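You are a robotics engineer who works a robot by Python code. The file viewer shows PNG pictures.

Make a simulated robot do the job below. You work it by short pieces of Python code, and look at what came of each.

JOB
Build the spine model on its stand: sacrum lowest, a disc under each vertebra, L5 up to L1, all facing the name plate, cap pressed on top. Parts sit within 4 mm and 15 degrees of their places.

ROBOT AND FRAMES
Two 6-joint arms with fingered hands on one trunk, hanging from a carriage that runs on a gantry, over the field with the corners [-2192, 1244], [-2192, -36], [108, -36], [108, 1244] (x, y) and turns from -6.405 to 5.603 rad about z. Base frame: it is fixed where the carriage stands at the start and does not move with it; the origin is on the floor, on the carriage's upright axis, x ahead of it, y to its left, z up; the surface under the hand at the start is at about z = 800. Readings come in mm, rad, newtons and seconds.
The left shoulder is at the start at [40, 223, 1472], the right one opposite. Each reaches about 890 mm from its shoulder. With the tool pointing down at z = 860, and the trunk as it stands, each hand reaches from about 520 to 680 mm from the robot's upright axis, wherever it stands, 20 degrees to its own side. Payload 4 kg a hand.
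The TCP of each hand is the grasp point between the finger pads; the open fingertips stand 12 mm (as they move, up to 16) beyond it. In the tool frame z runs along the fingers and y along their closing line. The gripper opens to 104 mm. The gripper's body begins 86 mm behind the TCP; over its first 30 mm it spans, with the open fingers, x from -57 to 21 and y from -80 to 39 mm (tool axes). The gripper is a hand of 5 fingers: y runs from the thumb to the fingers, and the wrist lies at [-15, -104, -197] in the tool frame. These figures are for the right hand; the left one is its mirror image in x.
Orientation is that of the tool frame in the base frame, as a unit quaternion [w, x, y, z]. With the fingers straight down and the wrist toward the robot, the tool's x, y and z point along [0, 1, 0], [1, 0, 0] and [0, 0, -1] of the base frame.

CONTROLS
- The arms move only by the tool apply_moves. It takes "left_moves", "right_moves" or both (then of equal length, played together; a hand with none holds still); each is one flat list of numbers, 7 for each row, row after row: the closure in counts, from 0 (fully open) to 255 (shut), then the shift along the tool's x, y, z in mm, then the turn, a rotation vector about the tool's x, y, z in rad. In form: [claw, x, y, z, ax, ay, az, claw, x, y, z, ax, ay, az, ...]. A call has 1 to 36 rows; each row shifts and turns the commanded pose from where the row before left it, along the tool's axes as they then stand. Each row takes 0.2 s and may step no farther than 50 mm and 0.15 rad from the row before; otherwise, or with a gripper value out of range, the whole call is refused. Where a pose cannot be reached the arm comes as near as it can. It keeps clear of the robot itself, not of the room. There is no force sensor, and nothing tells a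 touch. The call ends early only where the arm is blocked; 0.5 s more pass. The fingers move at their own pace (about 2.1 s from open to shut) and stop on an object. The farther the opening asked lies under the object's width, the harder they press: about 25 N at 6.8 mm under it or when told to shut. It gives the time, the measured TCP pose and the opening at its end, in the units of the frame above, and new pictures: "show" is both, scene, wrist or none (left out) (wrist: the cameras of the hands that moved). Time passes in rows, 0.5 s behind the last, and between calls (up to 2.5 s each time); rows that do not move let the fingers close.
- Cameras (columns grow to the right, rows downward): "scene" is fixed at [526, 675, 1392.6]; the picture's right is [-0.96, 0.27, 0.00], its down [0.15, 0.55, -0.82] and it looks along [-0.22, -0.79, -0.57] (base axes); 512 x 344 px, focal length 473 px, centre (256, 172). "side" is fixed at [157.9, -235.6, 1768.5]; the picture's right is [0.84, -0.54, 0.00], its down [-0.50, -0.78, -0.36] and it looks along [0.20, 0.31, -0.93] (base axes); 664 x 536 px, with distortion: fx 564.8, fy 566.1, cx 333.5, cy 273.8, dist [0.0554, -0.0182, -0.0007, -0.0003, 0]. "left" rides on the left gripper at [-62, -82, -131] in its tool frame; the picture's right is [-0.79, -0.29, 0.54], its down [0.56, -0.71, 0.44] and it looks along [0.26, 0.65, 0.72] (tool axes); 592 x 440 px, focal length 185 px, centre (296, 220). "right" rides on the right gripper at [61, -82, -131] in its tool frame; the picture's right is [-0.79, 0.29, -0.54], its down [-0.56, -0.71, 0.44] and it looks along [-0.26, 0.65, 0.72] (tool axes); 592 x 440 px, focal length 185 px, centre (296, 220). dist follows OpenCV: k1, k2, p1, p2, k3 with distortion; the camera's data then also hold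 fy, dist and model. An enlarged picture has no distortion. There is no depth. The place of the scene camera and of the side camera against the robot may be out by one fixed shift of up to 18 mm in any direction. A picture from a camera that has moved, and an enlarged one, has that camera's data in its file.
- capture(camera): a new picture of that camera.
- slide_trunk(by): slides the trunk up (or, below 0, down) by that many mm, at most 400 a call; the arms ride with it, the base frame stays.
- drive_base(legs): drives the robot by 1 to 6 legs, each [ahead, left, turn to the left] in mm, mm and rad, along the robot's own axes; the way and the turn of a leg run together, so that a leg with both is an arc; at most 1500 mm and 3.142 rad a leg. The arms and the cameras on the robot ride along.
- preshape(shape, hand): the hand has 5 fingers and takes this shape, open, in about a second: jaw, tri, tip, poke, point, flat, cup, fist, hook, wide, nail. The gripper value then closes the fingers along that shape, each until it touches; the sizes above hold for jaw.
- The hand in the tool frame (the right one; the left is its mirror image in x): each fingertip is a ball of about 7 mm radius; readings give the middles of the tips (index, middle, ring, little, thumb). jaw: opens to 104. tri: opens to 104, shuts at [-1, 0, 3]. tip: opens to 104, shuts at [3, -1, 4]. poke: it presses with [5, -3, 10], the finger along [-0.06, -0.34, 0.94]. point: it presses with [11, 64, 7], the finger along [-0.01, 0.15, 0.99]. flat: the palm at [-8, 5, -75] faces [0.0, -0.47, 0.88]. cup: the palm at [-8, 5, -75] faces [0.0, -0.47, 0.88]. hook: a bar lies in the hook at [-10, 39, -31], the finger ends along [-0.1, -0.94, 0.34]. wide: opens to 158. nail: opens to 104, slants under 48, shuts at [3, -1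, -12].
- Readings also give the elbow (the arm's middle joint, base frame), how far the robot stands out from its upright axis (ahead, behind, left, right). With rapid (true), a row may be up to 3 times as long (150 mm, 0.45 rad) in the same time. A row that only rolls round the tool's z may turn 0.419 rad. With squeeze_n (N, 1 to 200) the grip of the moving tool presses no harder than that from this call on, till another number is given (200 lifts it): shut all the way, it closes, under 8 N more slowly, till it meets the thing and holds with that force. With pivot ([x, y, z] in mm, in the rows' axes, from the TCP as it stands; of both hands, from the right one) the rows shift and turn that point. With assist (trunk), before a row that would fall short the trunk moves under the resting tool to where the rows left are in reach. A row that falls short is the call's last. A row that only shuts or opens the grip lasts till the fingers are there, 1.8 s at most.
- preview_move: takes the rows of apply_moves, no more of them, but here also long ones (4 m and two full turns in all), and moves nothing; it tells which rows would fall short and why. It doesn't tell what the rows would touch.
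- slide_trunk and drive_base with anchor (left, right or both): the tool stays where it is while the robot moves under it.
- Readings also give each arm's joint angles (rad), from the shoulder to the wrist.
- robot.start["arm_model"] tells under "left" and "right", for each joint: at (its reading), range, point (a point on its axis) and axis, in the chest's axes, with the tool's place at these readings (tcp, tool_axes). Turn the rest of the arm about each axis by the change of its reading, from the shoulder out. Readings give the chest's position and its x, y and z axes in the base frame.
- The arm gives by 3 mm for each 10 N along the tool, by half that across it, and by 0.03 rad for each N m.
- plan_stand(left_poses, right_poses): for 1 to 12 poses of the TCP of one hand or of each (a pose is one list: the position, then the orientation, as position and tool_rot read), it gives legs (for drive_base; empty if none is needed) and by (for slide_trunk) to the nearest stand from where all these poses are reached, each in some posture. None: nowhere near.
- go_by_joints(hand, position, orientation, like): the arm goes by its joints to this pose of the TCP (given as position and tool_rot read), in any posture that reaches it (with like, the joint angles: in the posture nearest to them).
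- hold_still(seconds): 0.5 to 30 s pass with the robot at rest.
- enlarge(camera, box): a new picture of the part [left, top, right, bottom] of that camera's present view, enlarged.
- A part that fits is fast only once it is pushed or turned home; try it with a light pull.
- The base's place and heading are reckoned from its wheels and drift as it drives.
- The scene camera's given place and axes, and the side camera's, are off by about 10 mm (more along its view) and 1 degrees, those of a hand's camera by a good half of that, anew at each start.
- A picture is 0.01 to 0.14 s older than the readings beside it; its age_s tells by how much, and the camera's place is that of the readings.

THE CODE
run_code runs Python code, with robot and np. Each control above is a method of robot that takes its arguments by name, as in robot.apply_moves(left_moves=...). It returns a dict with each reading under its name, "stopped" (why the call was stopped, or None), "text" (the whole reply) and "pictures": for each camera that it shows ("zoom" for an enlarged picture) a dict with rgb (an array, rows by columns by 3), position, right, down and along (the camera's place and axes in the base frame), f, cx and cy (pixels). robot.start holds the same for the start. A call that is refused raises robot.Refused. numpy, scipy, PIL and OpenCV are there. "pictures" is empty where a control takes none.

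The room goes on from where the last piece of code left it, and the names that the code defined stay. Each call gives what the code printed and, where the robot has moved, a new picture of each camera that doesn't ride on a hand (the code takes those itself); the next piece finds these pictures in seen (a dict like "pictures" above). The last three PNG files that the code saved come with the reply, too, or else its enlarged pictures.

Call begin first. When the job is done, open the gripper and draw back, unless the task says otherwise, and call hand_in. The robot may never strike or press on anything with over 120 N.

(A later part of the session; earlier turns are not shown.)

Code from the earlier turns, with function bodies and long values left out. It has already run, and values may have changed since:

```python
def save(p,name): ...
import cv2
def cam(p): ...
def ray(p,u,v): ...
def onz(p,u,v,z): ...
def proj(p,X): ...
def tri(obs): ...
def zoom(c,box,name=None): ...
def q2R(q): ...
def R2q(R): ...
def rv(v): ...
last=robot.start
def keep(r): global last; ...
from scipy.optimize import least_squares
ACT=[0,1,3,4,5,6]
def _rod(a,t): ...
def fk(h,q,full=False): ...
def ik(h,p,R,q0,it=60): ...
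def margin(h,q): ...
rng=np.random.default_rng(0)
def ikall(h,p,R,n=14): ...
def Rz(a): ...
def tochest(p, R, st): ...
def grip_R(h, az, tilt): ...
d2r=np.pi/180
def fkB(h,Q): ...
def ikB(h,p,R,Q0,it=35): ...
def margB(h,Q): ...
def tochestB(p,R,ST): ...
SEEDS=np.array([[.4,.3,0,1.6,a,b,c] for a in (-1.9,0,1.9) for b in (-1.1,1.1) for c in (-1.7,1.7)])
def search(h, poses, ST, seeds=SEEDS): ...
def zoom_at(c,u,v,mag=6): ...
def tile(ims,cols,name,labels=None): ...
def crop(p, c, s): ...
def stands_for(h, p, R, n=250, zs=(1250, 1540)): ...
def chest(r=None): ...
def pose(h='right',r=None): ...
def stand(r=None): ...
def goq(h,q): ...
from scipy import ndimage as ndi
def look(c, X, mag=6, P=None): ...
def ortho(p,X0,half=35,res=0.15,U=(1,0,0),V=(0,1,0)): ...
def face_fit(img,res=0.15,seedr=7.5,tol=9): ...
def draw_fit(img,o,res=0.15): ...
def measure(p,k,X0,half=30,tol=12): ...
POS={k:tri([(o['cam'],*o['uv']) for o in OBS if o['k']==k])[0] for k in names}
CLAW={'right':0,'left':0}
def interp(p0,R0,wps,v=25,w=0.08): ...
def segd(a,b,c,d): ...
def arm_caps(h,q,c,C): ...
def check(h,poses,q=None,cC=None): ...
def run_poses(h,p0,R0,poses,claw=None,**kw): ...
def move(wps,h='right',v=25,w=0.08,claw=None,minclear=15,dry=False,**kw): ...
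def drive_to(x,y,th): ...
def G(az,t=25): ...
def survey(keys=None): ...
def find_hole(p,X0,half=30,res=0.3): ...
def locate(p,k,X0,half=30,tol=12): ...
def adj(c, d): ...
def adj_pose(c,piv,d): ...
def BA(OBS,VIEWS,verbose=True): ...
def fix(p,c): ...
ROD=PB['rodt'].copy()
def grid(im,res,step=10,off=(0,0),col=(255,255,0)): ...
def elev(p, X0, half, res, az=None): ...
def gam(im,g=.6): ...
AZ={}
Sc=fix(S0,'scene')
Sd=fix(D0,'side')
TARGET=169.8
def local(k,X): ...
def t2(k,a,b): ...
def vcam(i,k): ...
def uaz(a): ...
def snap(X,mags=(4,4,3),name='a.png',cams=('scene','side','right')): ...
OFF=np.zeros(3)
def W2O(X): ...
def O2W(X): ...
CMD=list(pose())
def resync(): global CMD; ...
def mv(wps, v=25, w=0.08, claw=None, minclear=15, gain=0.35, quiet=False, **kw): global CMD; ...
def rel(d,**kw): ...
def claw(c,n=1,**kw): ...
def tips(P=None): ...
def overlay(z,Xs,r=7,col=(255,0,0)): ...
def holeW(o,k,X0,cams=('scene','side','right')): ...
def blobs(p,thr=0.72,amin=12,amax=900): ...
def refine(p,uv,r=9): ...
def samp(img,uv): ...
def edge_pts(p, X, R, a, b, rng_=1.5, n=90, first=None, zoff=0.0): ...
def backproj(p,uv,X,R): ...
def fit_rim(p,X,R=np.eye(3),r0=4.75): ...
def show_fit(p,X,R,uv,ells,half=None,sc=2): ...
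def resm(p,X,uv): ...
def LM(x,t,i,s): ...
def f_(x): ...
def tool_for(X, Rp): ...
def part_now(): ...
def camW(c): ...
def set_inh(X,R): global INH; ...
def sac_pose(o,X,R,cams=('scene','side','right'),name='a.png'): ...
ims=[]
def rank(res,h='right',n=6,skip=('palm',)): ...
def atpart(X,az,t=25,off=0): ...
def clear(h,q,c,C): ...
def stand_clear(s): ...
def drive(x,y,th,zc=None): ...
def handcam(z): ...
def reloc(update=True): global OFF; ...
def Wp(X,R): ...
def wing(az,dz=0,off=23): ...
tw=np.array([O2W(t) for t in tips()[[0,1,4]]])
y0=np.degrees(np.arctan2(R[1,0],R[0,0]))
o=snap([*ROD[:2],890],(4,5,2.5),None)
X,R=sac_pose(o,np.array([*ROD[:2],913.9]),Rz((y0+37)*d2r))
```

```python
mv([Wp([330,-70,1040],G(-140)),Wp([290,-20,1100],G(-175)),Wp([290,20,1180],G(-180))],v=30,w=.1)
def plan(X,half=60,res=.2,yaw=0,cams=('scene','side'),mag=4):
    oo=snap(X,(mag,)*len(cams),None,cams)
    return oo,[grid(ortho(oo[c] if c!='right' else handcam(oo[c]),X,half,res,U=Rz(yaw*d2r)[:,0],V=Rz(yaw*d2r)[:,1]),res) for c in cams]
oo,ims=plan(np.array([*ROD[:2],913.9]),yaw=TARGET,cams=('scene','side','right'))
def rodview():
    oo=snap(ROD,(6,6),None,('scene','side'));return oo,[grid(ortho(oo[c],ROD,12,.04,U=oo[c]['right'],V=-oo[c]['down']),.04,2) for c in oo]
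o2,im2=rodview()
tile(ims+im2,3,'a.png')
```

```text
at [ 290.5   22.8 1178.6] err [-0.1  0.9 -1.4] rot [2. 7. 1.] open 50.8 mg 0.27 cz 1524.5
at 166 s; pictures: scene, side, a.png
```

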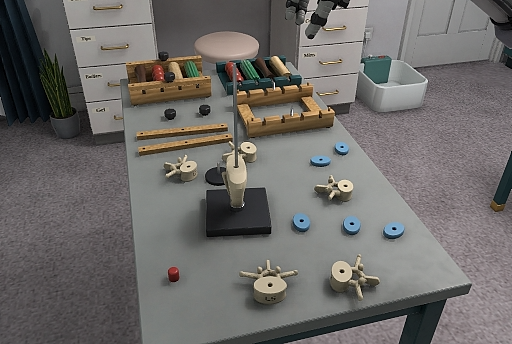

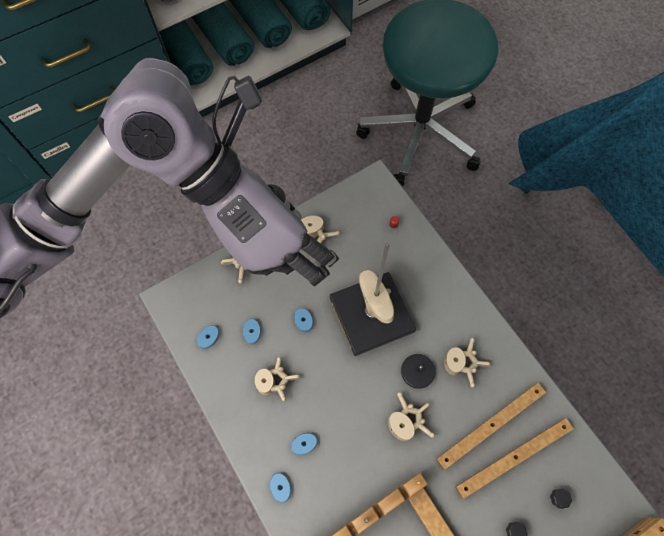

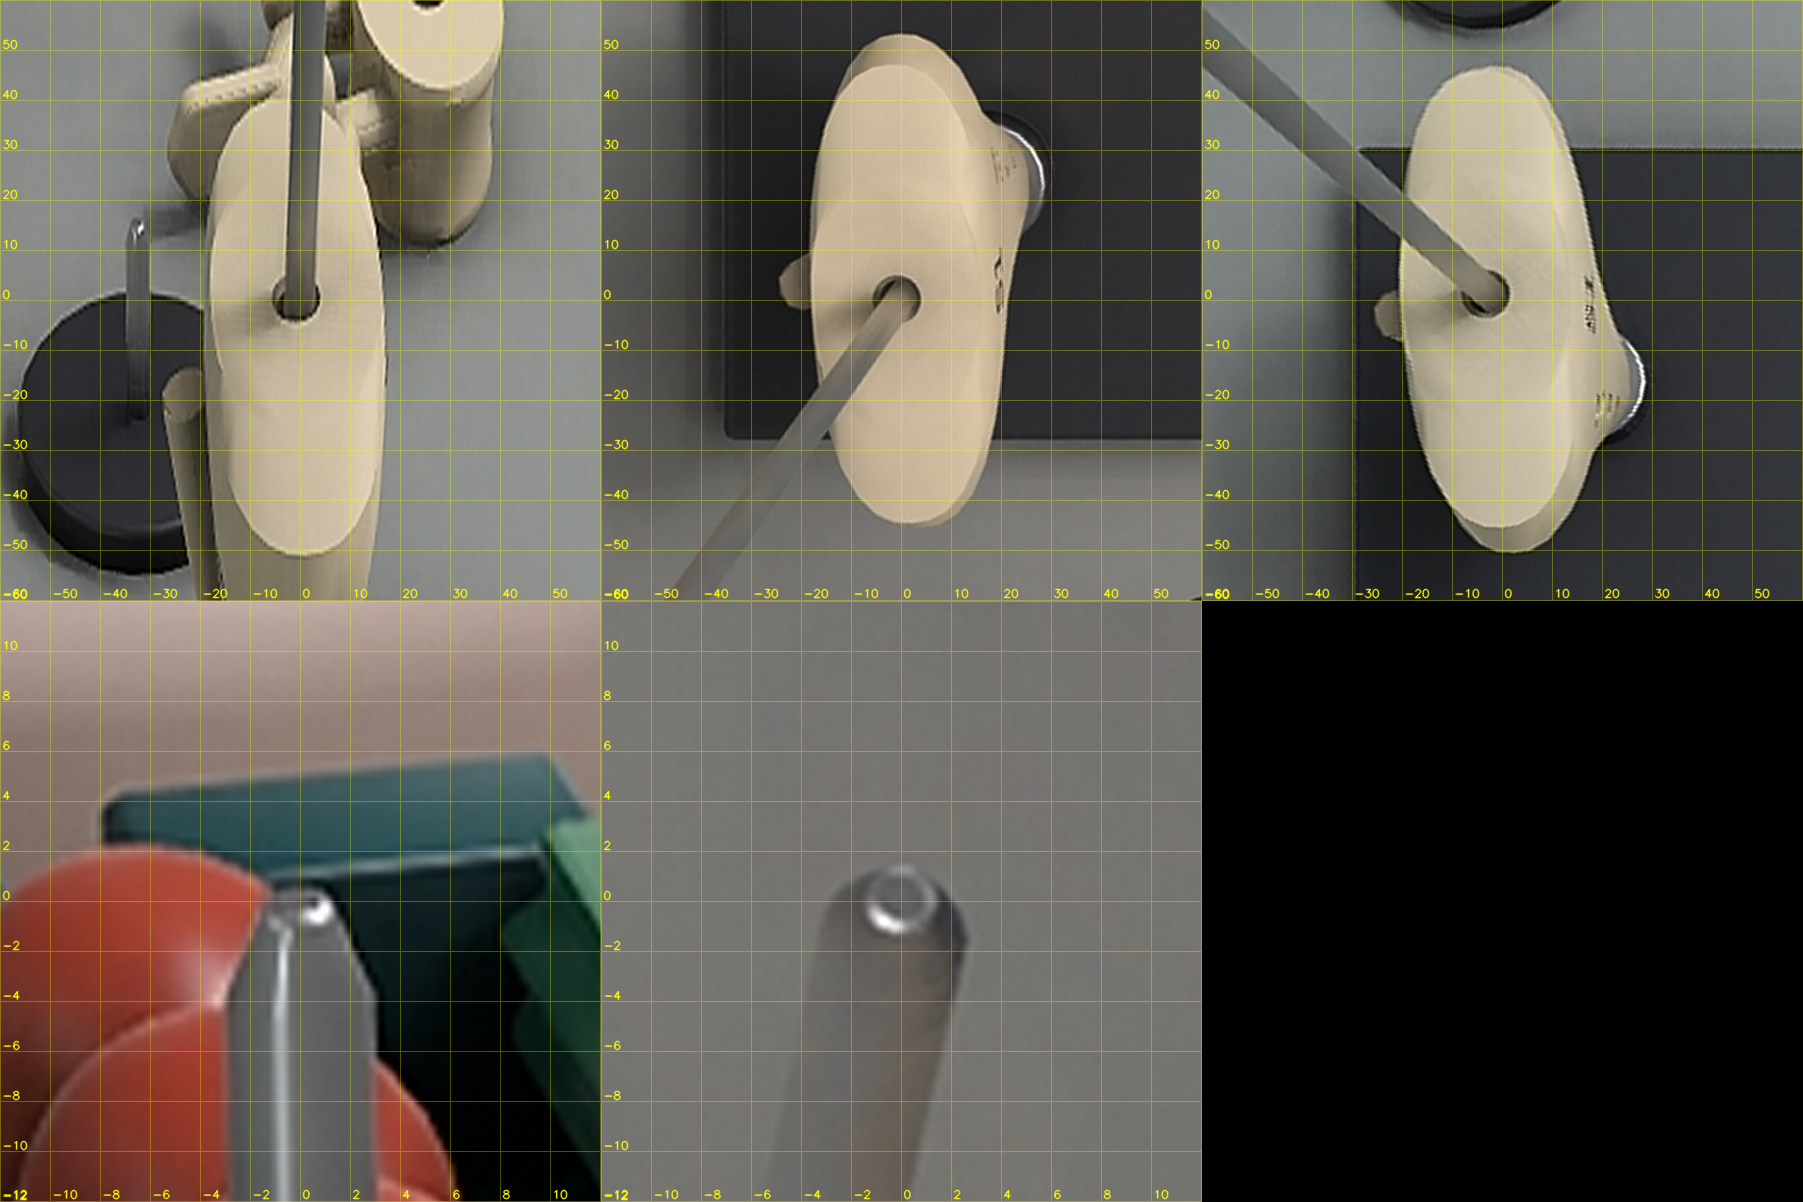

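```python
keep(robot.preshape(shape='tip',hand='right'));CLAW['right']=0
claw(135,squeeze_n=8)
def handelev(az_plane,y=0,half=70):
    X=O2W(CMD[0]+CMD[1]@[4,y,3.5]);z=fix(zoom_at('scene',*proj(Sc,X+[0,0,25]),4),'scene')
    return gam(grid(ortho(z,X+[0,0,30],half,.2,U=uaz(az_plane),V=(0,0,1)),.2,off=(0,30)),.7)
mv([Wp([285,0,1000],G(-190,24))],v=30)
a=handelev(170,25)
mv([Wp([290,-20,1000],G(-150,24)),Wp([300,-60,1000],G(-110,24))],v=30)
b=handelev(160)
tile([a,b],2,'a.png');print(last['right_fingertips'])
```

```text
open 48.3 [[8.7, 30.9, 3.7], [-10.3, -4.0, -46.7], [-25.7, -7.5, -55.1], [-42.0, -10.6, -62.3], [0.1, -32.0, 2.9]]
at [288.2   1.  999.9] err [ 2.6 -0.9 -0.1] rot [-4. -2. -2.] open 48.2 mg 0.34 cz 1524.6
at [ 300.1  -59.8 1001.7] err [-0.6 -1.7  1.7] rot [-3. -1. -3.] open 48.2 mg 0.44 cz 1524.5
[[8.7, 30.9, 3.7], [-10.3, -4.0, -46.7], [-25.7, -7.5, -55.1], [-42.0, -10.6, -62.3], [0.1, -32.0, 2.9]]
at 175 s; pictures: scene, side, a.png
```

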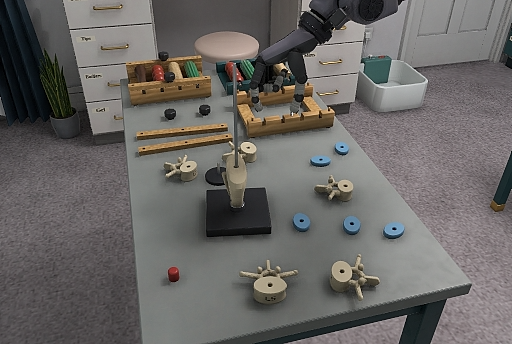

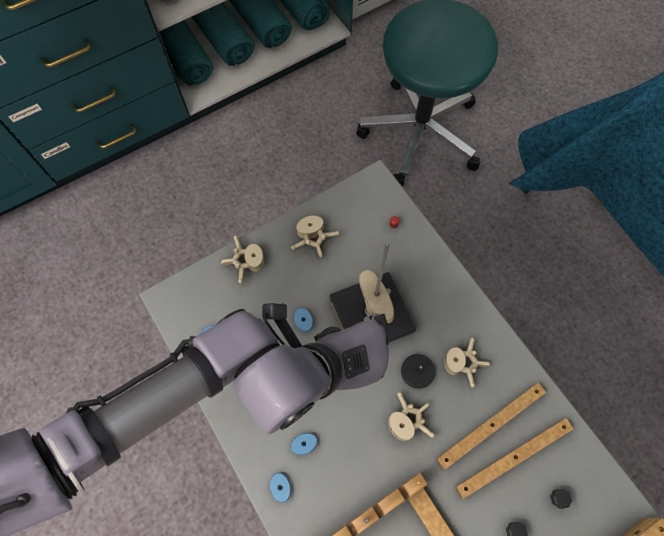

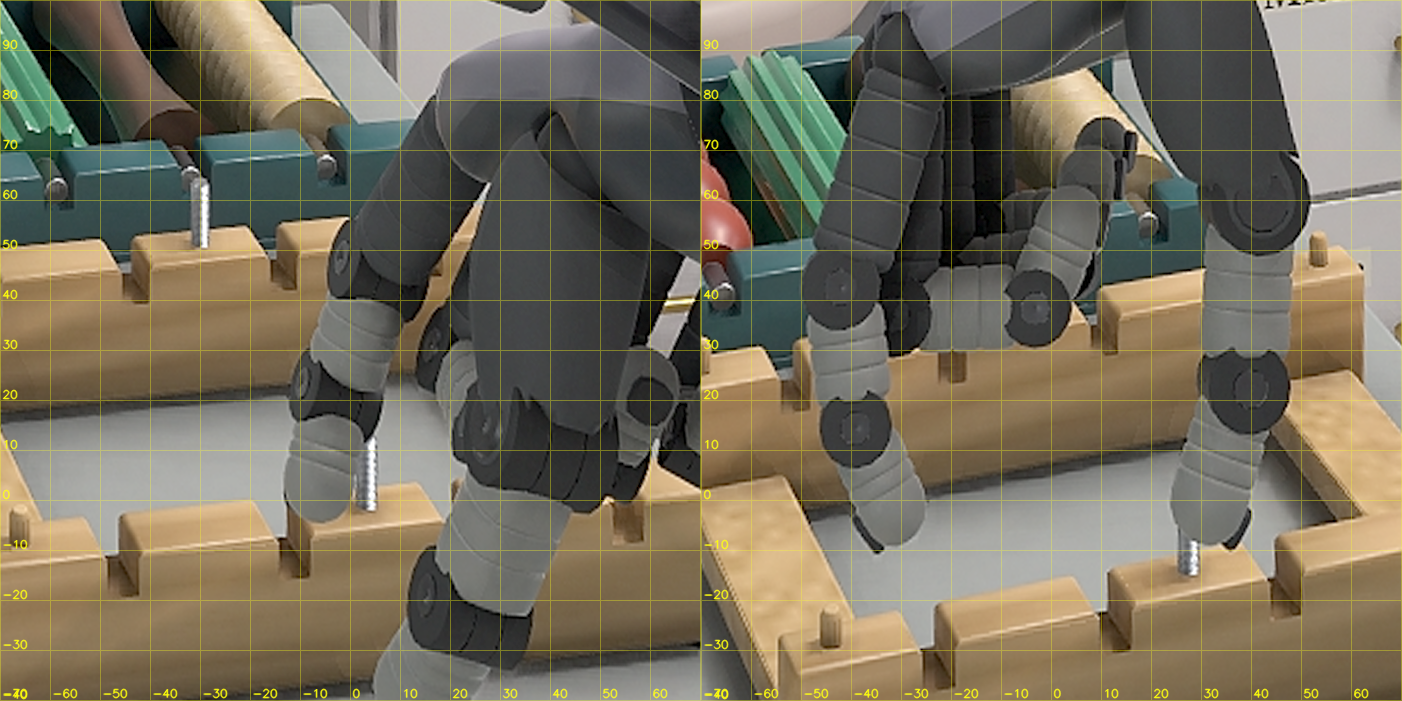

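```python
def pinchF(w):
    D=w+14;idx=np.array([8.0+(D/2-23.5)*.09,D/2-.5,4.0]);th=np.array([0.2,-D/2-.5,2.9])
    ey=(idx-th)/np.linalg.norm(idx-th);ez=np.array([0,0,1.])-ey[2]*ey;ez/=np.linalg.norm(ez)
    return (idx+th)/2,np.column_stack([np.cross(ey,ez),ey,ez])
def pinch(X,az,w,tilt=24):
    # world tool pose with the middle of the two fingertips at X
    m,F=pinchF(w);R=G(az,tilt)@F.T;return np.array(X,float)-R@m,R
TABLE=798.7
def route(Xp,azp,azr,w,zend,ztop=1140,tilt=24):
    Xp=np.array(Xp,float);Xr=np.array([*ROD[:2],ztop+20])
    a=[pinch([*Xp[:2],z],azp,w,tilt) for z in (Xp[2],900,1000)]
    mid=np.array([*Xp[:2],1000]);
    b=[pinch(np.r_[(mid+(Xr-mid)*s)[:2],1000+(ztop+20-1000)*min(1,s*2.5)],azp+(azr-azp)*s,w,tilt) for s in (.2,.4,.6,.8,1)]
    c=[pinch([*ROD[:2],z],azr,w,tilt) for z in np.linspace(ztop-40,zend,3)]
    return a,b,c
def good(res,q_like=True):
    # keep the posture family in use (wrist bent the same way, clear of the shoulder's singularity)
    return [r for r in res if (r[2][:,5]<0).all() and r[2][:,1].max()<1.35 and r[1][1]<660]
DAZ={k:(AZ[k]-90) for k in ('d1','d2','d3','d5')};DAZ['d4']=AZ['d4']-270
for k in ('d1','d2','d3','d4','d5'):
    a,b,c=route([*POS[k][:2],807],DAZ[k],TARGET-270,33,922)
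    ST=stands_for('right',*c[1],700,zs=(1300,1535))
    print(k,DAZ[k]);rk=rank(good(search('right',a+b+c,ST,SEEDS[[0,1,4,5,8,9]])),n=4)
```

```text
d1 -99.32743835449219
    0.44 26 [-277.31  327.31    0.03 1452.87] [ 0.23  0.15  1.02  0.44 -0.58  0.24] [ 0.55  0.25  0.89  0.49 -0.79  0.24]
    0.47 26 [-401.34  283.29    0.47 1402.76] [ 0.08  0.49  1.13  0.44 -0.55  0.78] [ 0.42  0.66  0.92  0.68 -0.75  0.54]
    0.51 26 [-381.25  320.94    0.35 1375.38] [ 0.11  0.48  1.22  0.48 -0.66  0.67] [ 0.51  0.61  0.96  0.66 -0.85  0.45]
    0.49 26 [-219.84  362.02    0.05 1489.47] [ 0.09  0.23  1.05  0.62 -0.49  0.13] [ 0.35  0.34  1.04  0.62 -0.75  0.22]
d2 -117.3465576171875
    0.34 26 [-134.76  480.19   -0.19 1490.82] [-0.19  0.22  1.32  0.45 -0.44  0.38] [ 0.53  0.34  0.79  0.84 -0.82 -0.21]
    0.33 26 [ -58.63  531.83   -0.28 1484.91] [-0.26  0.35  1.37  0.73 -0.46  0.16] [ 0.47  0.4   0.89  0.93 -0.91 -0.29]
    0.33 26 [ -33.65  438.3    -0.57 1507.91] [-0.16  0.01  1.33  0.54 -0.58 -0.14] [ 0.51 -0.01  0.88  0.59 -0.92 -0.33]
    0.31 22 [-259.46  380.76    0.08 1444.91] [-0.21  0.16  1.43 -0.06 -0.53  1.01] [ 0.44  0.41  1.    0.65 -0.82  0.23]
d3 -156.49371337890625
    0.14 21 [  77.54  553.5    -0.66 1501.05] [-0.42  0.14  1.37 -0.12 -0.24  1.02] [ 0.61  0.19  0.72  0.85 -1.02 -0.59]
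    0.12 26 [  66.34  574.33   -0.71 1445.52] [-0.42  0.17  1.61  0.03 -0.48  0.87] [ 0.69  0.15  0.77  0.77 -1.13 -0.52]
    0.12 11 [ -79.46  546.2    -0.44 1416.56] [-0.4   0.06  1.65 -0.36 -0.62  1.3 ] [ 0.73  0.24  0.75  0.75 -1.03 -0.31]
    0.11 3 [-115.38  518.01   -0.3  1432.04] [-0.43  0.04  1.59 -0.55 -0.59  1.57] [ 0.61  0.31  0.87  0.77 -0.99 -0.19]
d4 -189.51168060302734
    0.21 7 [  96.65  647.03   -0.65 1400.79] [ 0.31  0.43  0.76 -0.06 -0.53  1.42] [ 0.8   0.34  0.66  0.91 -1.2  -0.59]
    0.11 7 [   7.    557.77   -0.7  1307.39] [ 0.21  0.23  1.37 -0.25 -1.02  1.43] [ 0.73  0.08  1.13  0.61 -1.41 -0.21]
    0.23 6 [  29.14  626.95   -0.63 1322.81] [ 0.25  0.41  1.16 -0.09 -0.88  1.46] [ 0.82  0.27  0.89  0.78 -1.33 -0.34]
    0.08 6 [  42.86  538.1    -0.71 1320.59] [ 0.09  0.26  1.46 -0.22 -1.01  1.46] [ 0.59  0.1   1.34  0.63 -1.46 -0.17]
d5 -103.39558410644531
    0.36 26 [-210.07  333.73   -0.19 1427.7 ] [-0.16  0.59  1.36  1.11 -0.63 -0.08] [ 0.51  0.05  1.09  0.36 -0.95  0.17]
    0.35 26 [-114.74  396.26   -0.39 1454.35] [ 0.08  0.56  1.02  1.34 -0.8  -0.58] [ 0.47  0.02  1.1   0.46 -0.99 -0.05]
    0.31 26 [-159.47  449.95   -0.34 1380.3 ] [ 0.12  0.7   1.09  1.35 -0.88 -0.41] [ 0.63  0.14  1.05  0.53 -1.1   0.  ]
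    0.3 26 [-222.66  302.55   -0.25 1466.76] [-0.01  0.41  1.2   1.01 -0.66 -0.22] [ 0.64 -0.07  0.75  0.31 -0.75  0.1 ]
at 175 s; pictures: none, as the robot has not moved
```

```python
def shoulder_sing(q):
    p,R,P,A=fk('right',q,True);J=np.vstack([np.cross(A,P[4]-P).T/300,A.T]);return np.linalg.svd(J)[1][-1]
def optimize_stand(poses,s0,Q0=None,n=160,rounds=3,near=None):
    best=None;sig=np.array([90,90,.22,60.]);s0=np.array(s0,float)
    for rd in range(rounds):
        ST=s0+rng.normal(size=(n,4))*sig;ST[0]=s0
        ST=ST[(ST[:,0]<60)&(ST[:,1]>-25)&(ST[:,1]<640)&(ST[:,3]<1535)&(ST[:,3]>1340)]
        res=good(search('right',poses,ST,SEEDS[[0,1,4,5,8,9]] if best is None else best[2][:1]))
        for m_,s,P in res[:60]:
            c=np.array([s[0],s[1],s[3]]);C=Rz(s[2]);cl=min(min(v for k,v in clear('right',q,c,C).items() if k in('upper','fore','wrist')) for q in P)
            sv=min(shoulder_sing(q) for q in P);sc=min(m_,cl/70,sv*2.5)
            if best is None or sc>best[0]: best=(sc,s,P,m_,cl,sv)
        if best is not None: s0=best[1];sig=sig*.5
    if best: print('stand',best[1],'score %.2f margin %.2f clear %.0f sv %.2f'%(best[0],*best[3:]),best[2][0,ACT],best[2][-1,ACT])
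    return best
a,b,c=route([*POS['d1'][:2],807],DAZ['d1'],TARGET-270,33,922)
B=optimize_stand(a+b+c,[-260,340,.1,1450])
mv([Wp([300,0,1100],G(-135)),Wp([330,60,1190],G(-135))],v=30)
drive(*B[1])
reloc()
wp=Wp(*pinch([*POS['d1'][:2],1000],DAZ['d1'],33))
mv([(wp[0]+[0,0,150],wp[1]),wp],v=30,claw=150)
reloc()
mv([Wp(*pinch([*POS['d1'][:2],850],DAZ['d1'],33))],v=25)
o=snap(POS['d1']+[0,0,15],(5,5,3))
```

```text
stand [-292.79  374.68    0.19 1425.75] score 0.51 margin 0.58 clear 35 sv 0.24 [ 0.07  0.39  1.19  0.59 -0.59  0.4 ] [ 0.41  0.52  1.03  0.7  -0.82  0.32]
at [ 328.8   59.4 1190.9] err [-1.7 -2.6  0.9] rot [-2.  3.  2.] open 48.2 mg 0.15 cz 1524.5
stand [-291.8   373.8     0.19 1426.5 ] clear 46 tcp [ 193.7  129.9 1093. ]
reloc ['d2', 'd3', 'd4', 'd5'] OFF [0.27 2.27] 0.01 rms 0.11
at [ 274.    42.4 1000.6] err [-1.5  0.2 -0.9] rot [-0.  0. -2.] open 42.4 mg 0.17 cz 1426.5
reloc ['L5', 'L3', 'd4'] OFF [1.04 2.01] 0.05 rms 0.45
at [275.8  42.3 850.9] err [-0.5  0.4 -0.6] rot [ 1. -2. -3.] open 42.4 mg 0.73 cz 1426.5
at 185 s; pictures: scene, side, a.png
```

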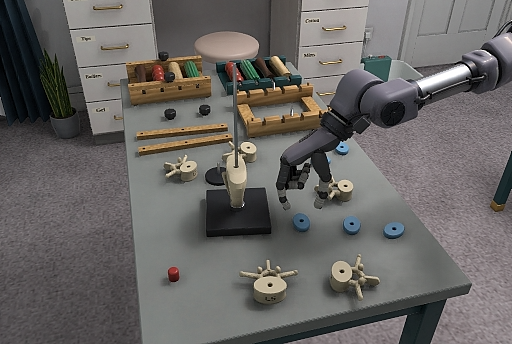

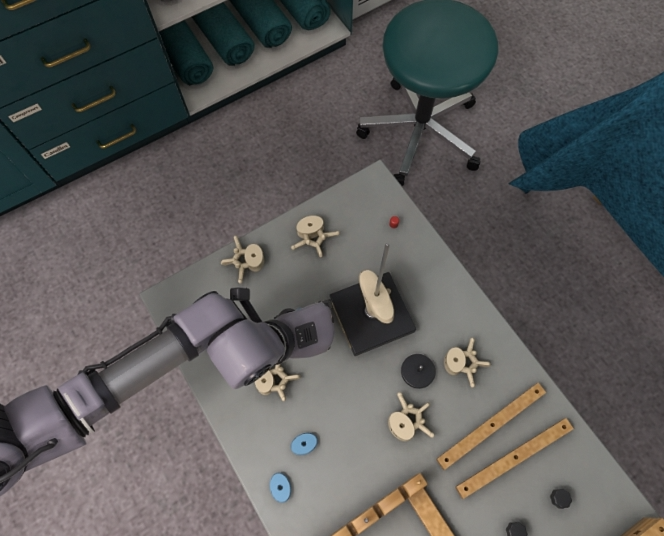

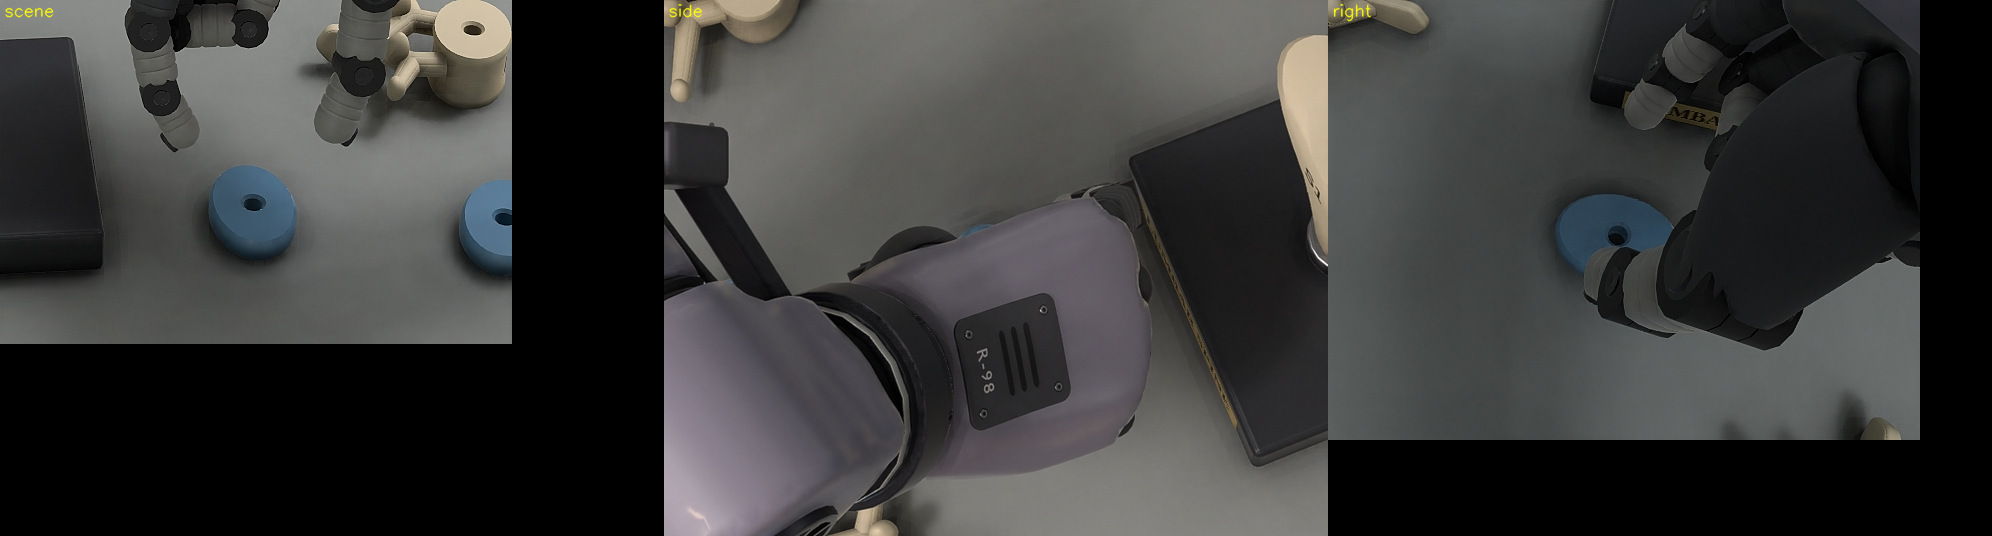

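```python
FACE={'L5':(34.4,51.1),'L4':(33.7,48.1),'L3':(32.6,45.5),'L2':(31.6,42.8),'L1':(30.7,40.1),**{f'd{i}':(30.05,43.15) for i in range(1,6)}}
def is_part(C,k):
    C=np.asarray(C,float);s=C.sum(-1)+1e-6
    return ((C[...,2]-C[...,0])/s>.07) if k[0]=='d' else ((C[...,0]-C[...,2])/s>.045)
def face_edges(p,k,X,R,rg):
    img=p.setdefault('_f',cv2.GaussianBlur(p['rgb'].astype(np.float32),(0,0),.6));H,W=img.shape[:2];out=[]
    for which,(a,b),sg,n in ((0,(FACE[k][0]/2,FACE[k][1]/2),1,120),(1,(4.7,4.7),-1,48)):
        t=np.linspace(0,2*np.pi,n,endpoint=False);E=np.c_[a*np.cos(t),b*np.sin(t),0*t];N=np.c_[b*np.cos(t),a*np.sin(t),0*t];N*=sg/np.linalg.norm(N,axis=1)[:,None]
        mmpx=((X-p['position'])@p['along'])/p['f'];dv=p['position']-X;el=abs(dv@R[:,2])/np.linalg.norm(dv)
        s=np.arange(-rg-1.2,rg+.61,.06);uv=proj(p,(X+(E[:,None]+N[:,None]*s[None,:,None])@R.T).reshape(-1,3)).reshape(n,len(s),2)
        C=samp(img,uv);pxs=np.linalg.norm(uv[:,-1]-uv[:,0],axis=1)/(len(s)-1)
        for i in range(n):
            if uv[i].min()<2 or uv[i,:,0].max()>W-2 or uv[i,:,1].max()>H-2: continue
            if not is_part(C[i,:12],k).all(): continue
            g=np.linalg.norm(ndi.gaussian_filter1d(C[i],max(1,.7/pxs[i]),axis=0,order=1,mode='nearest'),axis=1)/pxs[i]
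            thr=max(2.2,0.025*C[i,:12].mean())
            js=[j for j in range(14,len(s)-2) if g[j]>=g[j-1] and g[j]>g[j+1] and g[j]>thr]
            if not js: continue
            j=js[0];near=[m for m in js if (m-j)*pxs[i]<2.6];j=max(near,key=lambda m:g[m])
            out.append((which,*uv[i,j]))
    return np.array(out).reshape(-1,3)
def ell_res(p,k,E,X,R):
    q=backproj(p,E[:,1:],X,R)[:,:2];a=np.where(E[:,0]==0,FACE[k][0]/2,4.7);b=np.where(E[:,0]==0,FACE[k][1]/2,4.7)
    rr=np.hypot(q[:,0]/a,q[:,1]/b);nrm=np.c_[q[:,0]/a**2,q[:,1]/b**2];gl=np.linalg.norm(nrm,axis=1);d=(rr-1)*rr/gl
    N=np.c_[nrm/gl[:,None],0*gl]@R.T;v=X-p['position'];v/=np.linalg.norm(v)
    T=np.cross(R[:,2],N);w=np.cross(T,v);w/=np.linalg.norm(w,axis=1)[:,None]
    return d*np.abs((w*N).sum(1))
def fit_face(views,k,X,R,prior=(5,5,5,.15,.15,.3),rgs=(3,1.5,.8,.6),show=True):
    X0,R0=np.array(X,float),R;x=np.zeros(6);pr=np.array(prior,float)
    for rg in rgs:
        X,R=X0+x[:3],rv(x[3:])@R0;Es=[face_edges(p,k,X,R,rg) for p in views]
        def f(x): return np.r_[np.concatenate([ell_res(p,k,E,X0+x[:3],rv(x[3:])@R0) for p,E in zip(views,Es) if len(E)]),x/pr*.3]
        s=least_squares(f,x,loss='cauchy',f_scale=max(.15,rg*.2),x_scale=[1,1,1,.05,.05,.05]);x=s.x
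    X,R=X0+x[:3],rv(x[3:])@R0;inl=[int((np.abs(ell_res(p,k,E,X,R))<.25).sum()) if len(E) else 0 for p,E in zip(views,Es)]
    ims=[show_fit(p,X,R,None,[(FACE[k][0]/2,FACE[k][1]/2,0),(4.7,4.7,0)],half=36) for p in views] if show else None
    return X,R,inl,ims
def yawof(R): return float(np.degrees(np.arctan2(R[1,0],R[0,0])))
def hv(X,mag=4):
    P=handcam(fix(robot.capture(camera='right')['pictures']['right'],'right'));return handcam(fix(zoom_at('right',*proj(P,X),mag),'right'))
def fv(c,X,mag=6): return fix(zoom_at(c,*proj(Sc if c=='scene' else Sd,X),mag),c)
def center_on(k):
    global OFF
    z=hv(POS[k]);X,R,inl,ims=fit_face([z],k,POS[k],Rz(AZ[k]*d2r),prior=(5,5,3,.002,.002,.1))
    X1,R1,inl1,ims=fit_face([z],k,POS[k],Rz(AZ[k]*d2r),prior=(5,5,.01,.002,.002,.1))
    print(k,'free z',X-POS[k],'fixed z',X1-POS[k],'yaw',round(yawof(R1)-AZ[k],1),inl1)
    if inl1[0]>40: OFF[:2]+=(X1-POS[k])[:2]
    return ims
ims=center_on('d1')
mv([Wp(*pinch([*POS['d1'][:2],822],DAZ['d1'],33))],v=12,minclear=5)
ims+=center_on('d1')
mv([Wp(*pinch([*POS['d1'][:2],TABLE+10],DAZ['d1'],33))],v=5,minclear=5)
ims+=center_on('d1')
z=fv('scene',POS['d1']);tw=np.array([O2W(t) for t in tips()[[0,4]]]);print(tw)
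tile(ims,3,'a.png');tile([cv2.resize(overlay(z,tw),None,fx=2,fy=2,interpolation=cv2.INTER_CUBIC)],1,'b.png')
```

```text
d1 free z [-0.12  0.14  3.55] fixed z [ 1.45 -0.15  0.  ] yaw 2.1 [80]
at [277.7  41.4 822.1] err [-0.  -0.3 -1.4] rot [ 1. -2. -3.] open 42.4 mg 0.81 cz 1426.5
d1 free z [-4.3   1.09  2.44] fixed z [-3.03  0.89  0.  ] yaw 1.9 [89]
at [275.4  42.3 811.8] err [ 0.7 -0.3  1.6] rot [ 1. -2. -3.] open 42.7 mg 0.79 cz 1426.5
d1 free z [ 0.09 -0.42 -0.05] fixed z [ 0.06 -0.42  0.  ] yaw 0.6 [126]
[[304.98  39.97 809.67]
 [248.84  51.1  809.45]]
at 187 s; pictures: scene, side, a.png, b.png
```

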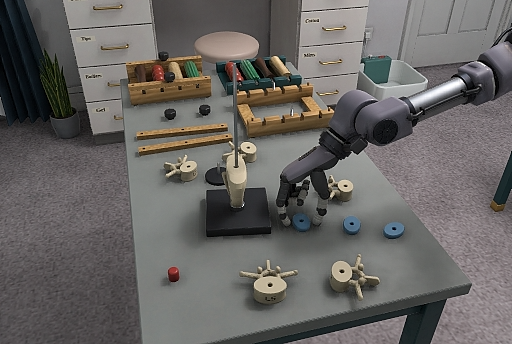

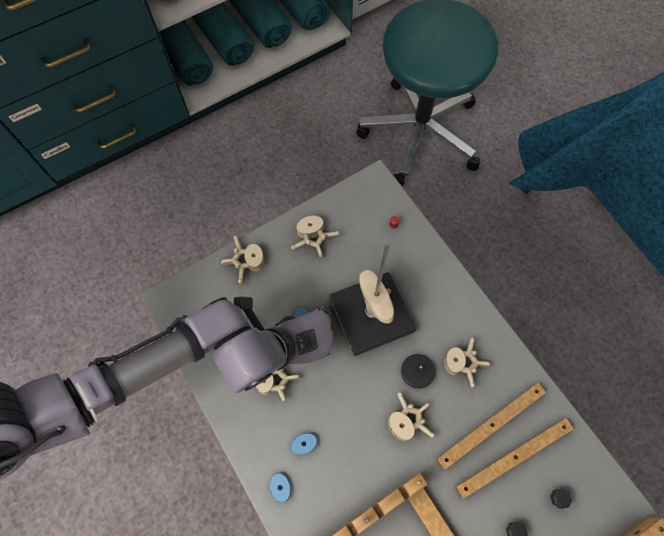

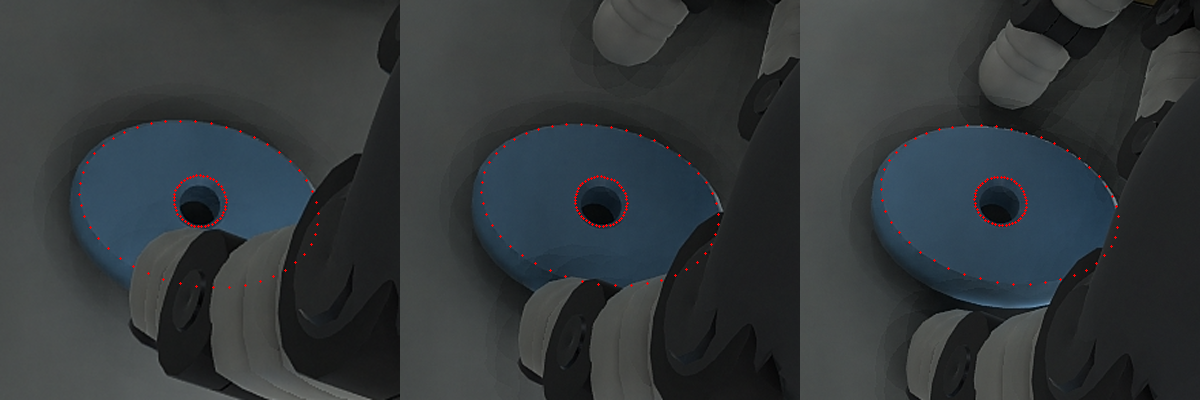

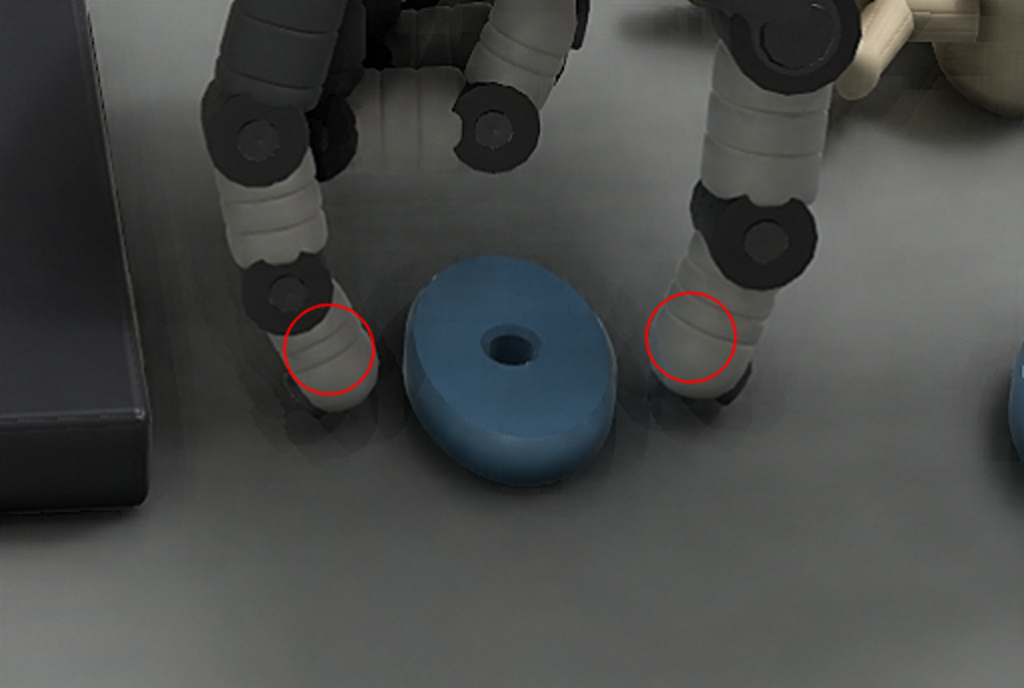

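```python
mv([Wp(*pinch([*POS['d1'][:2],TABLE+9.7],DAZ['d1'],33))],v=3,minclear=5)
claw(255,2,squeeze_n=6)
z=fv('scene',POS['d1']);X,R,inl,ims=fit_face([z,hv(POS['d1'])],'d1',POS['d1'],Rz(AZ['d1']*d2r));print(X-POS['d1'],R[:2,2]/d2r,yawof(R),inl)
set_inh(X,R)
rel([0,0,6],v=3,minclear=5);rel([0,0,40],v=12,minclear=5)
Xp,Rp=part_now();z2=fv('scene',Xp);X,R,inl,ims2=fit_face([z2,hv(Xp)],'d1',Xp,Rp);print(X-Xp,R[:2,2]/d2r,yawof(R),inl)
tile(ims+ims2,4,'a.png');tile([z['rgb'],z2['rgb']],2,'b.png')
```

```text
at [276.3  41.8 810.6] err [ 1.6 -0.4  0.7] rot [3. 0. 8.] open 42.9 mg 0.79 cz 1426.6
open 26.8 [[6.4, 17.2, 4.0], [-10.3, -4.0, -46.7], [-25.7, -7.5, -55.1], [-42.0, -10.6, -62.3], [0.9, -28.7, 4.1]]
[-4.02  2.74  1.91] [ 2.23 -0.36] -4.4737156082160965 [108, 38]
at [275.6  41.3 814.4] err [ 0.3 -0.7 -1.7] rot [-1.  1.  5.] open 25.2 mg 0.8 cz 1426.5
at [274.7  41.6 854.6] err [-0.7 -0.2 -0.9] rot [-1.  0.  3.] open 26.7 mg 0.81 cz 1426.5
[-1.44 -2.27 -3.11] [-11.87   2.76] -22.54695670539195 [75, 42]
at 191 s; pictures: scene, side, a.png, b.png
```

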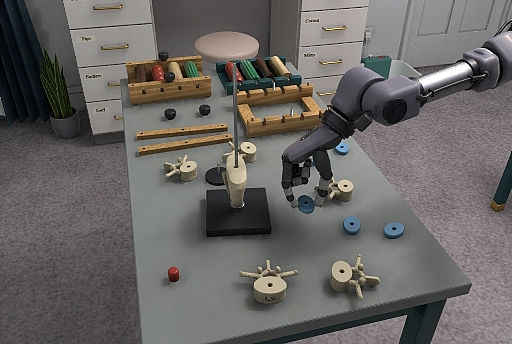

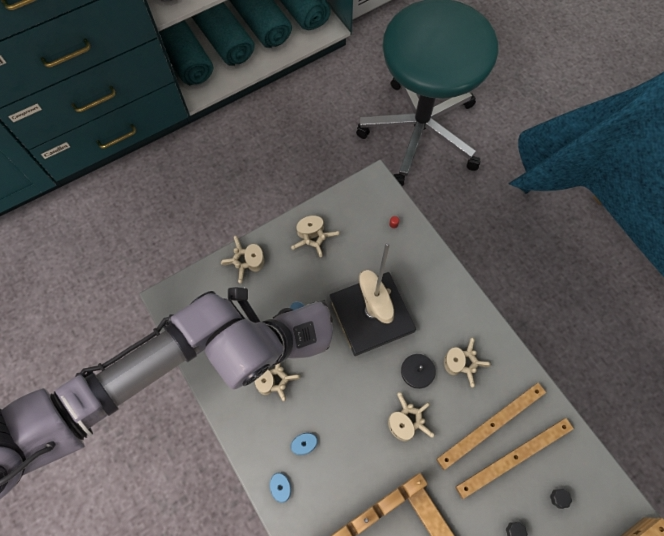

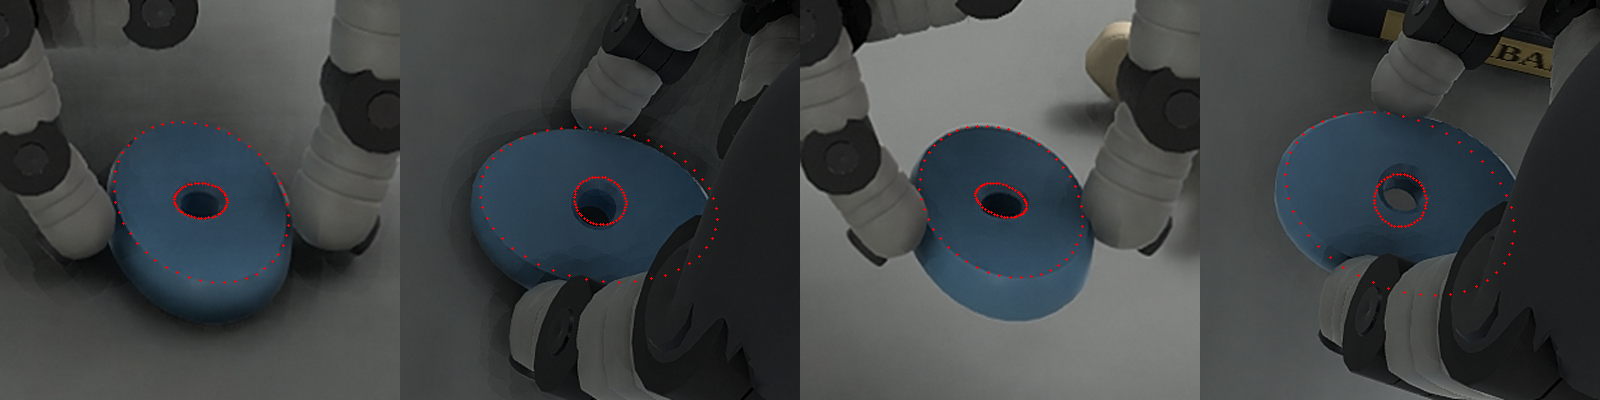

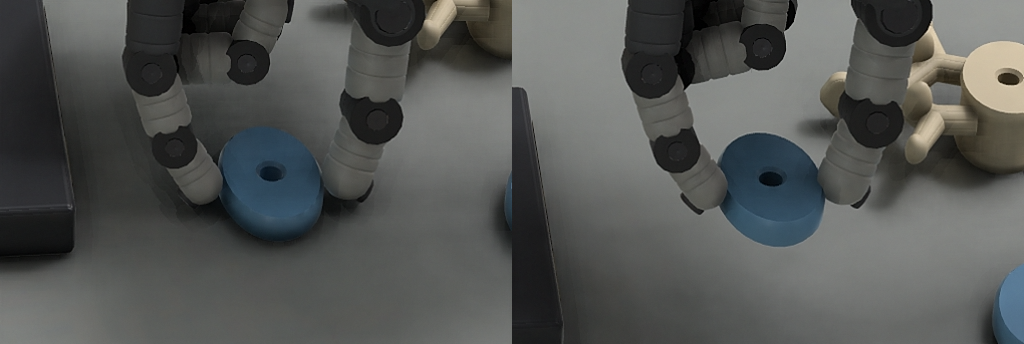

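```python
mv([Wp(*pinch([*POS['d1'][:2],TABLE+20],DAZ['d1'],33))],v=10,minclear=5)
mv([Wp(*pinch([*POS['d1'][:2],TABLE+13],DAZ['d1'],33))],v=3,minclear=5)
claw(170);claw(150)
mv([Wp(*pinch([*POS['d1'][:2],TABLE+70],DAZ['d1'],33))],v=15,minclear=5)
def update_pos(k,cams=('scene',)):
    z=fv('scene',POS[k]);X,o_,im,g=locate(z,k,POS[k]);print(k,'moved',X-POS[k],'az',round(o_['face']['az'],1),g)
    if g: POS[k]=X;AZ[k]=o_['face']['az']
    return z
z=update_pos('d1')
def tipview(half=45):
    X=O2W(CMD[0]+CMD[1]@[4,0,0]);z=fv('scene',X+[0,0,10])
    return gam(grid(ortho(z,X+[0,0,15],half,.12,U=uaz(170),V=(0,0,1)),.12,5,off=(0,15)),.7)
claw(178);a=tipview()
keep(robot.preshape(shape='nail',hand='right'));claw(150);b=tipview();claw(178);c=tipview()
tile([a,b,c],3,'a.png')
save(dict(rgb=elev(fv('scene',POS['d5']),POS['d5']-[0,0,5],25,.06)),'b.png')
```

```text
at [274.9  42.1 822.1] err [ 0.2 -0.1  1.9] rot [ 1. -2. -0.] open 27.1 mg 0.81 cz 1426.5
at [274.4  42.7 812.4] err [-0.3  0.5 -0.8] rot [2. 1. 0.] open 27.1 mg 0.8 cz 1426.5
open 34.9 [[7.6, 24.6, 3.8], [-9.8, -3.7, -47.6], [-25.9, -7.5, -56.4], [-41.4, -8.4, -62.3], [-0.3, -26.0, 2.9]]
open 41.0 [[7.9, 28.4, 3.8], [-9.8, -3.7, -47.6], [-25.9, -7.5, -56.4], [-41.4, -8.4, -62.3], [-0.6, -30.1, 3.4]]
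at [275.6  43.3 870.2] err [0.9 1.1 0. ] rot [ 1. -2. -0.] open 41.0 mg 0.81 cz 1426.5
d1 moved [-8.22 10.32  0.  ] az 27.5 False
open 29.9 [[6.9, 20.1, 4.5], [-9.8, -3.7, -47.6], [-25.9, -7.5, -56.4], [-42.2, -10.3, -63.7], [0.0, -21.2, 2.6]]
open 41.5 [[8.3, 28.1, -10.6], [-9.8, -3.6, -45.9], [-25.2, -6.6, -55.8], [-42.1, -9.6, -61.8], [1.3, -29.5, -13.2]]
open 31.0 [[8.2, 20.8, -13.3], [-9.8, -4.7, -47.7], [-25.2, -6.6, -55.8], [-42.1, -9.6, -61.8], [-0.2, -23.7, -13.5]]
at 202 s; pictures: scene, side, b.png
```

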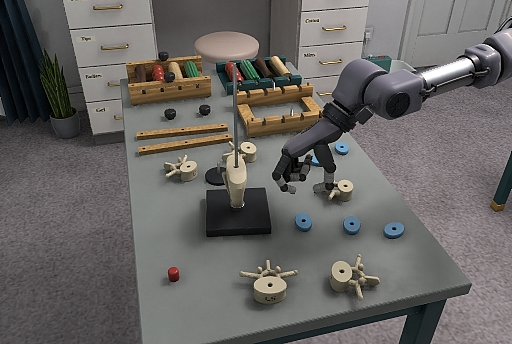

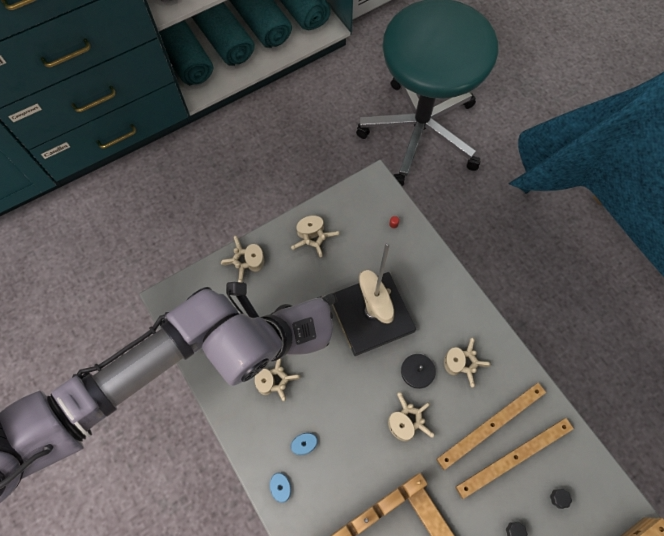

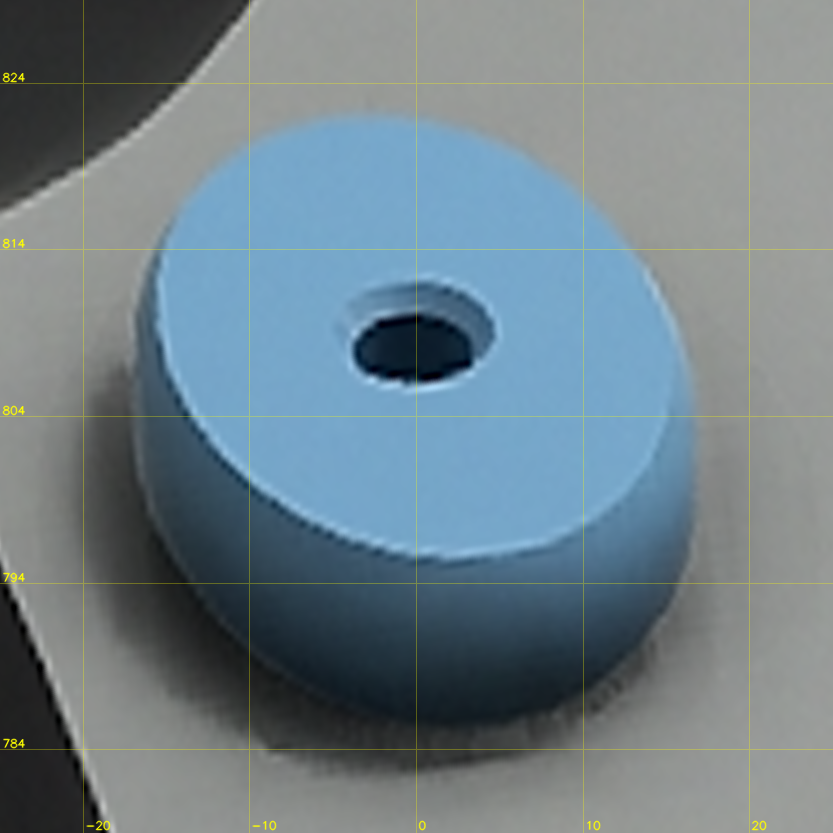

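View /workdir/runs/start0/a.png

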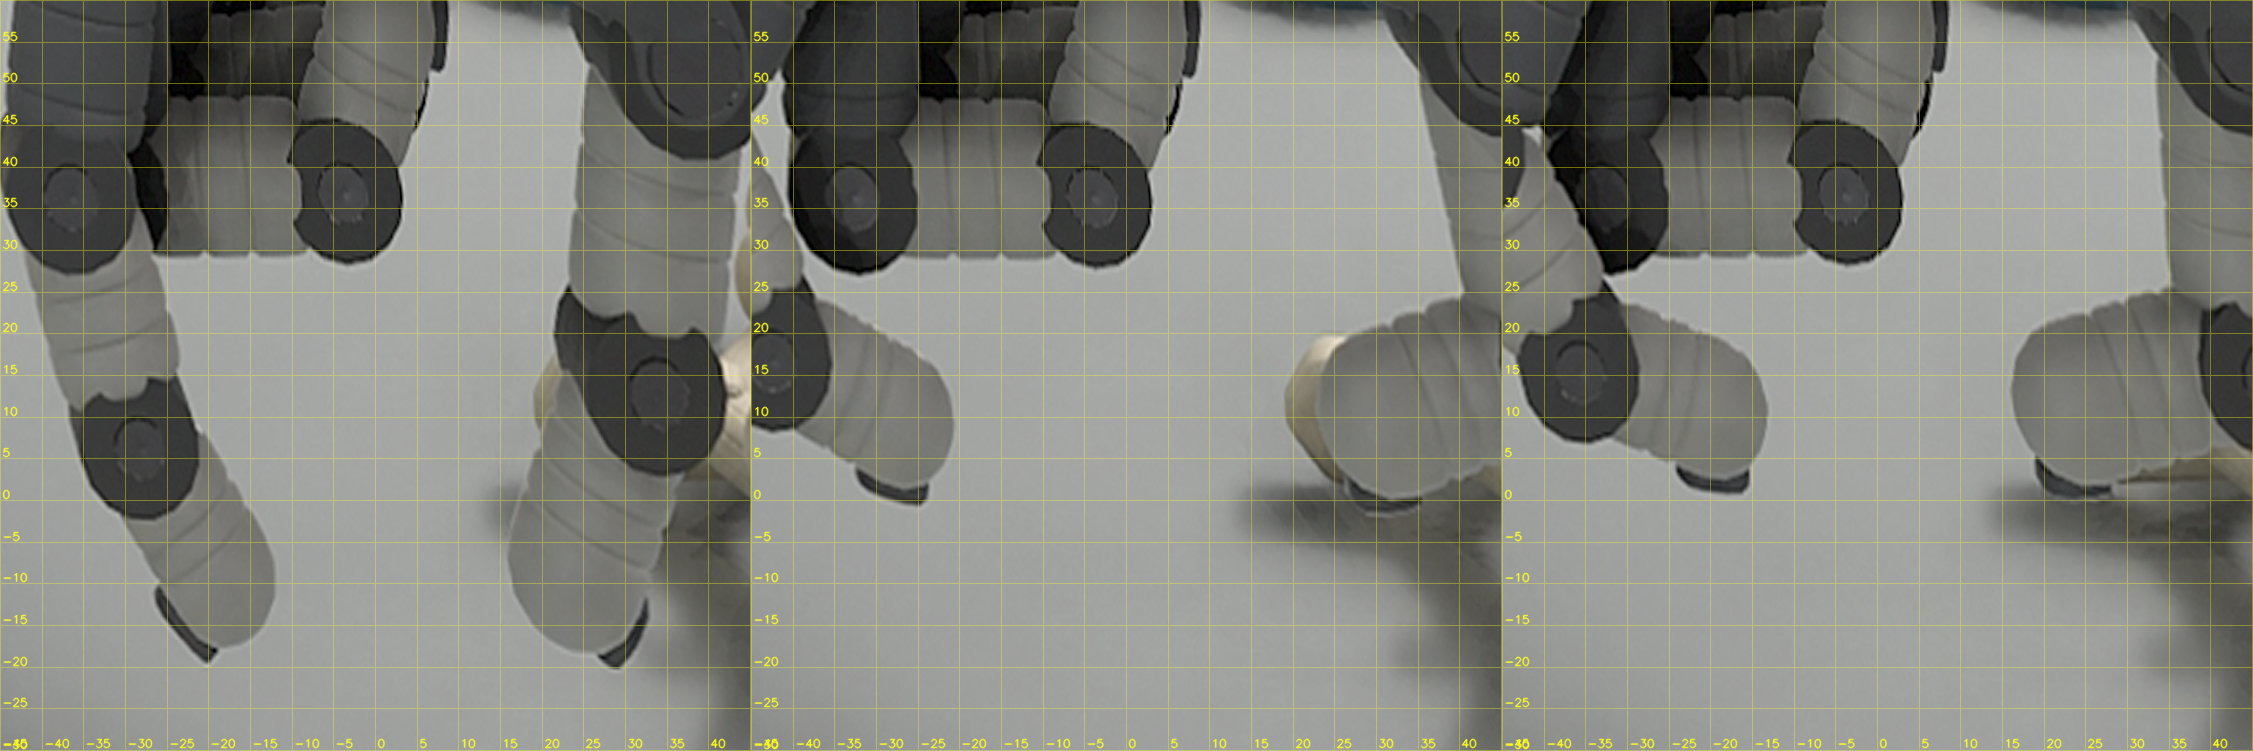

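```python
def update_pos(k,X0=None):
    z=fv('scene',POS[k]);X0=POS[k] if X0 is None else np.array(X0,float)
    X,R,inl,ims=fit_face([z],k,X0,Rz(AZ[k]*d2r),prior=(8,8,.01,.002,.002,.3),rgs=(5,4,3,1.5,.8,.6))
    print(k,'moved',X-POS[k],'az',round(yawof(R),1),inl)
    if inl[0]>80: POS[k]=np.r_[X[:2],POS[k][2]];AZ[k]=yawof(R)
    return ims
tile(update_pos('d1',POS['d1']+[-3,0,0]),1,'c.png')
```

```text
d1 moved [-3.65  0.42  0.  ] az -8.8 [152]
at 202 s; pictures: c.png
```

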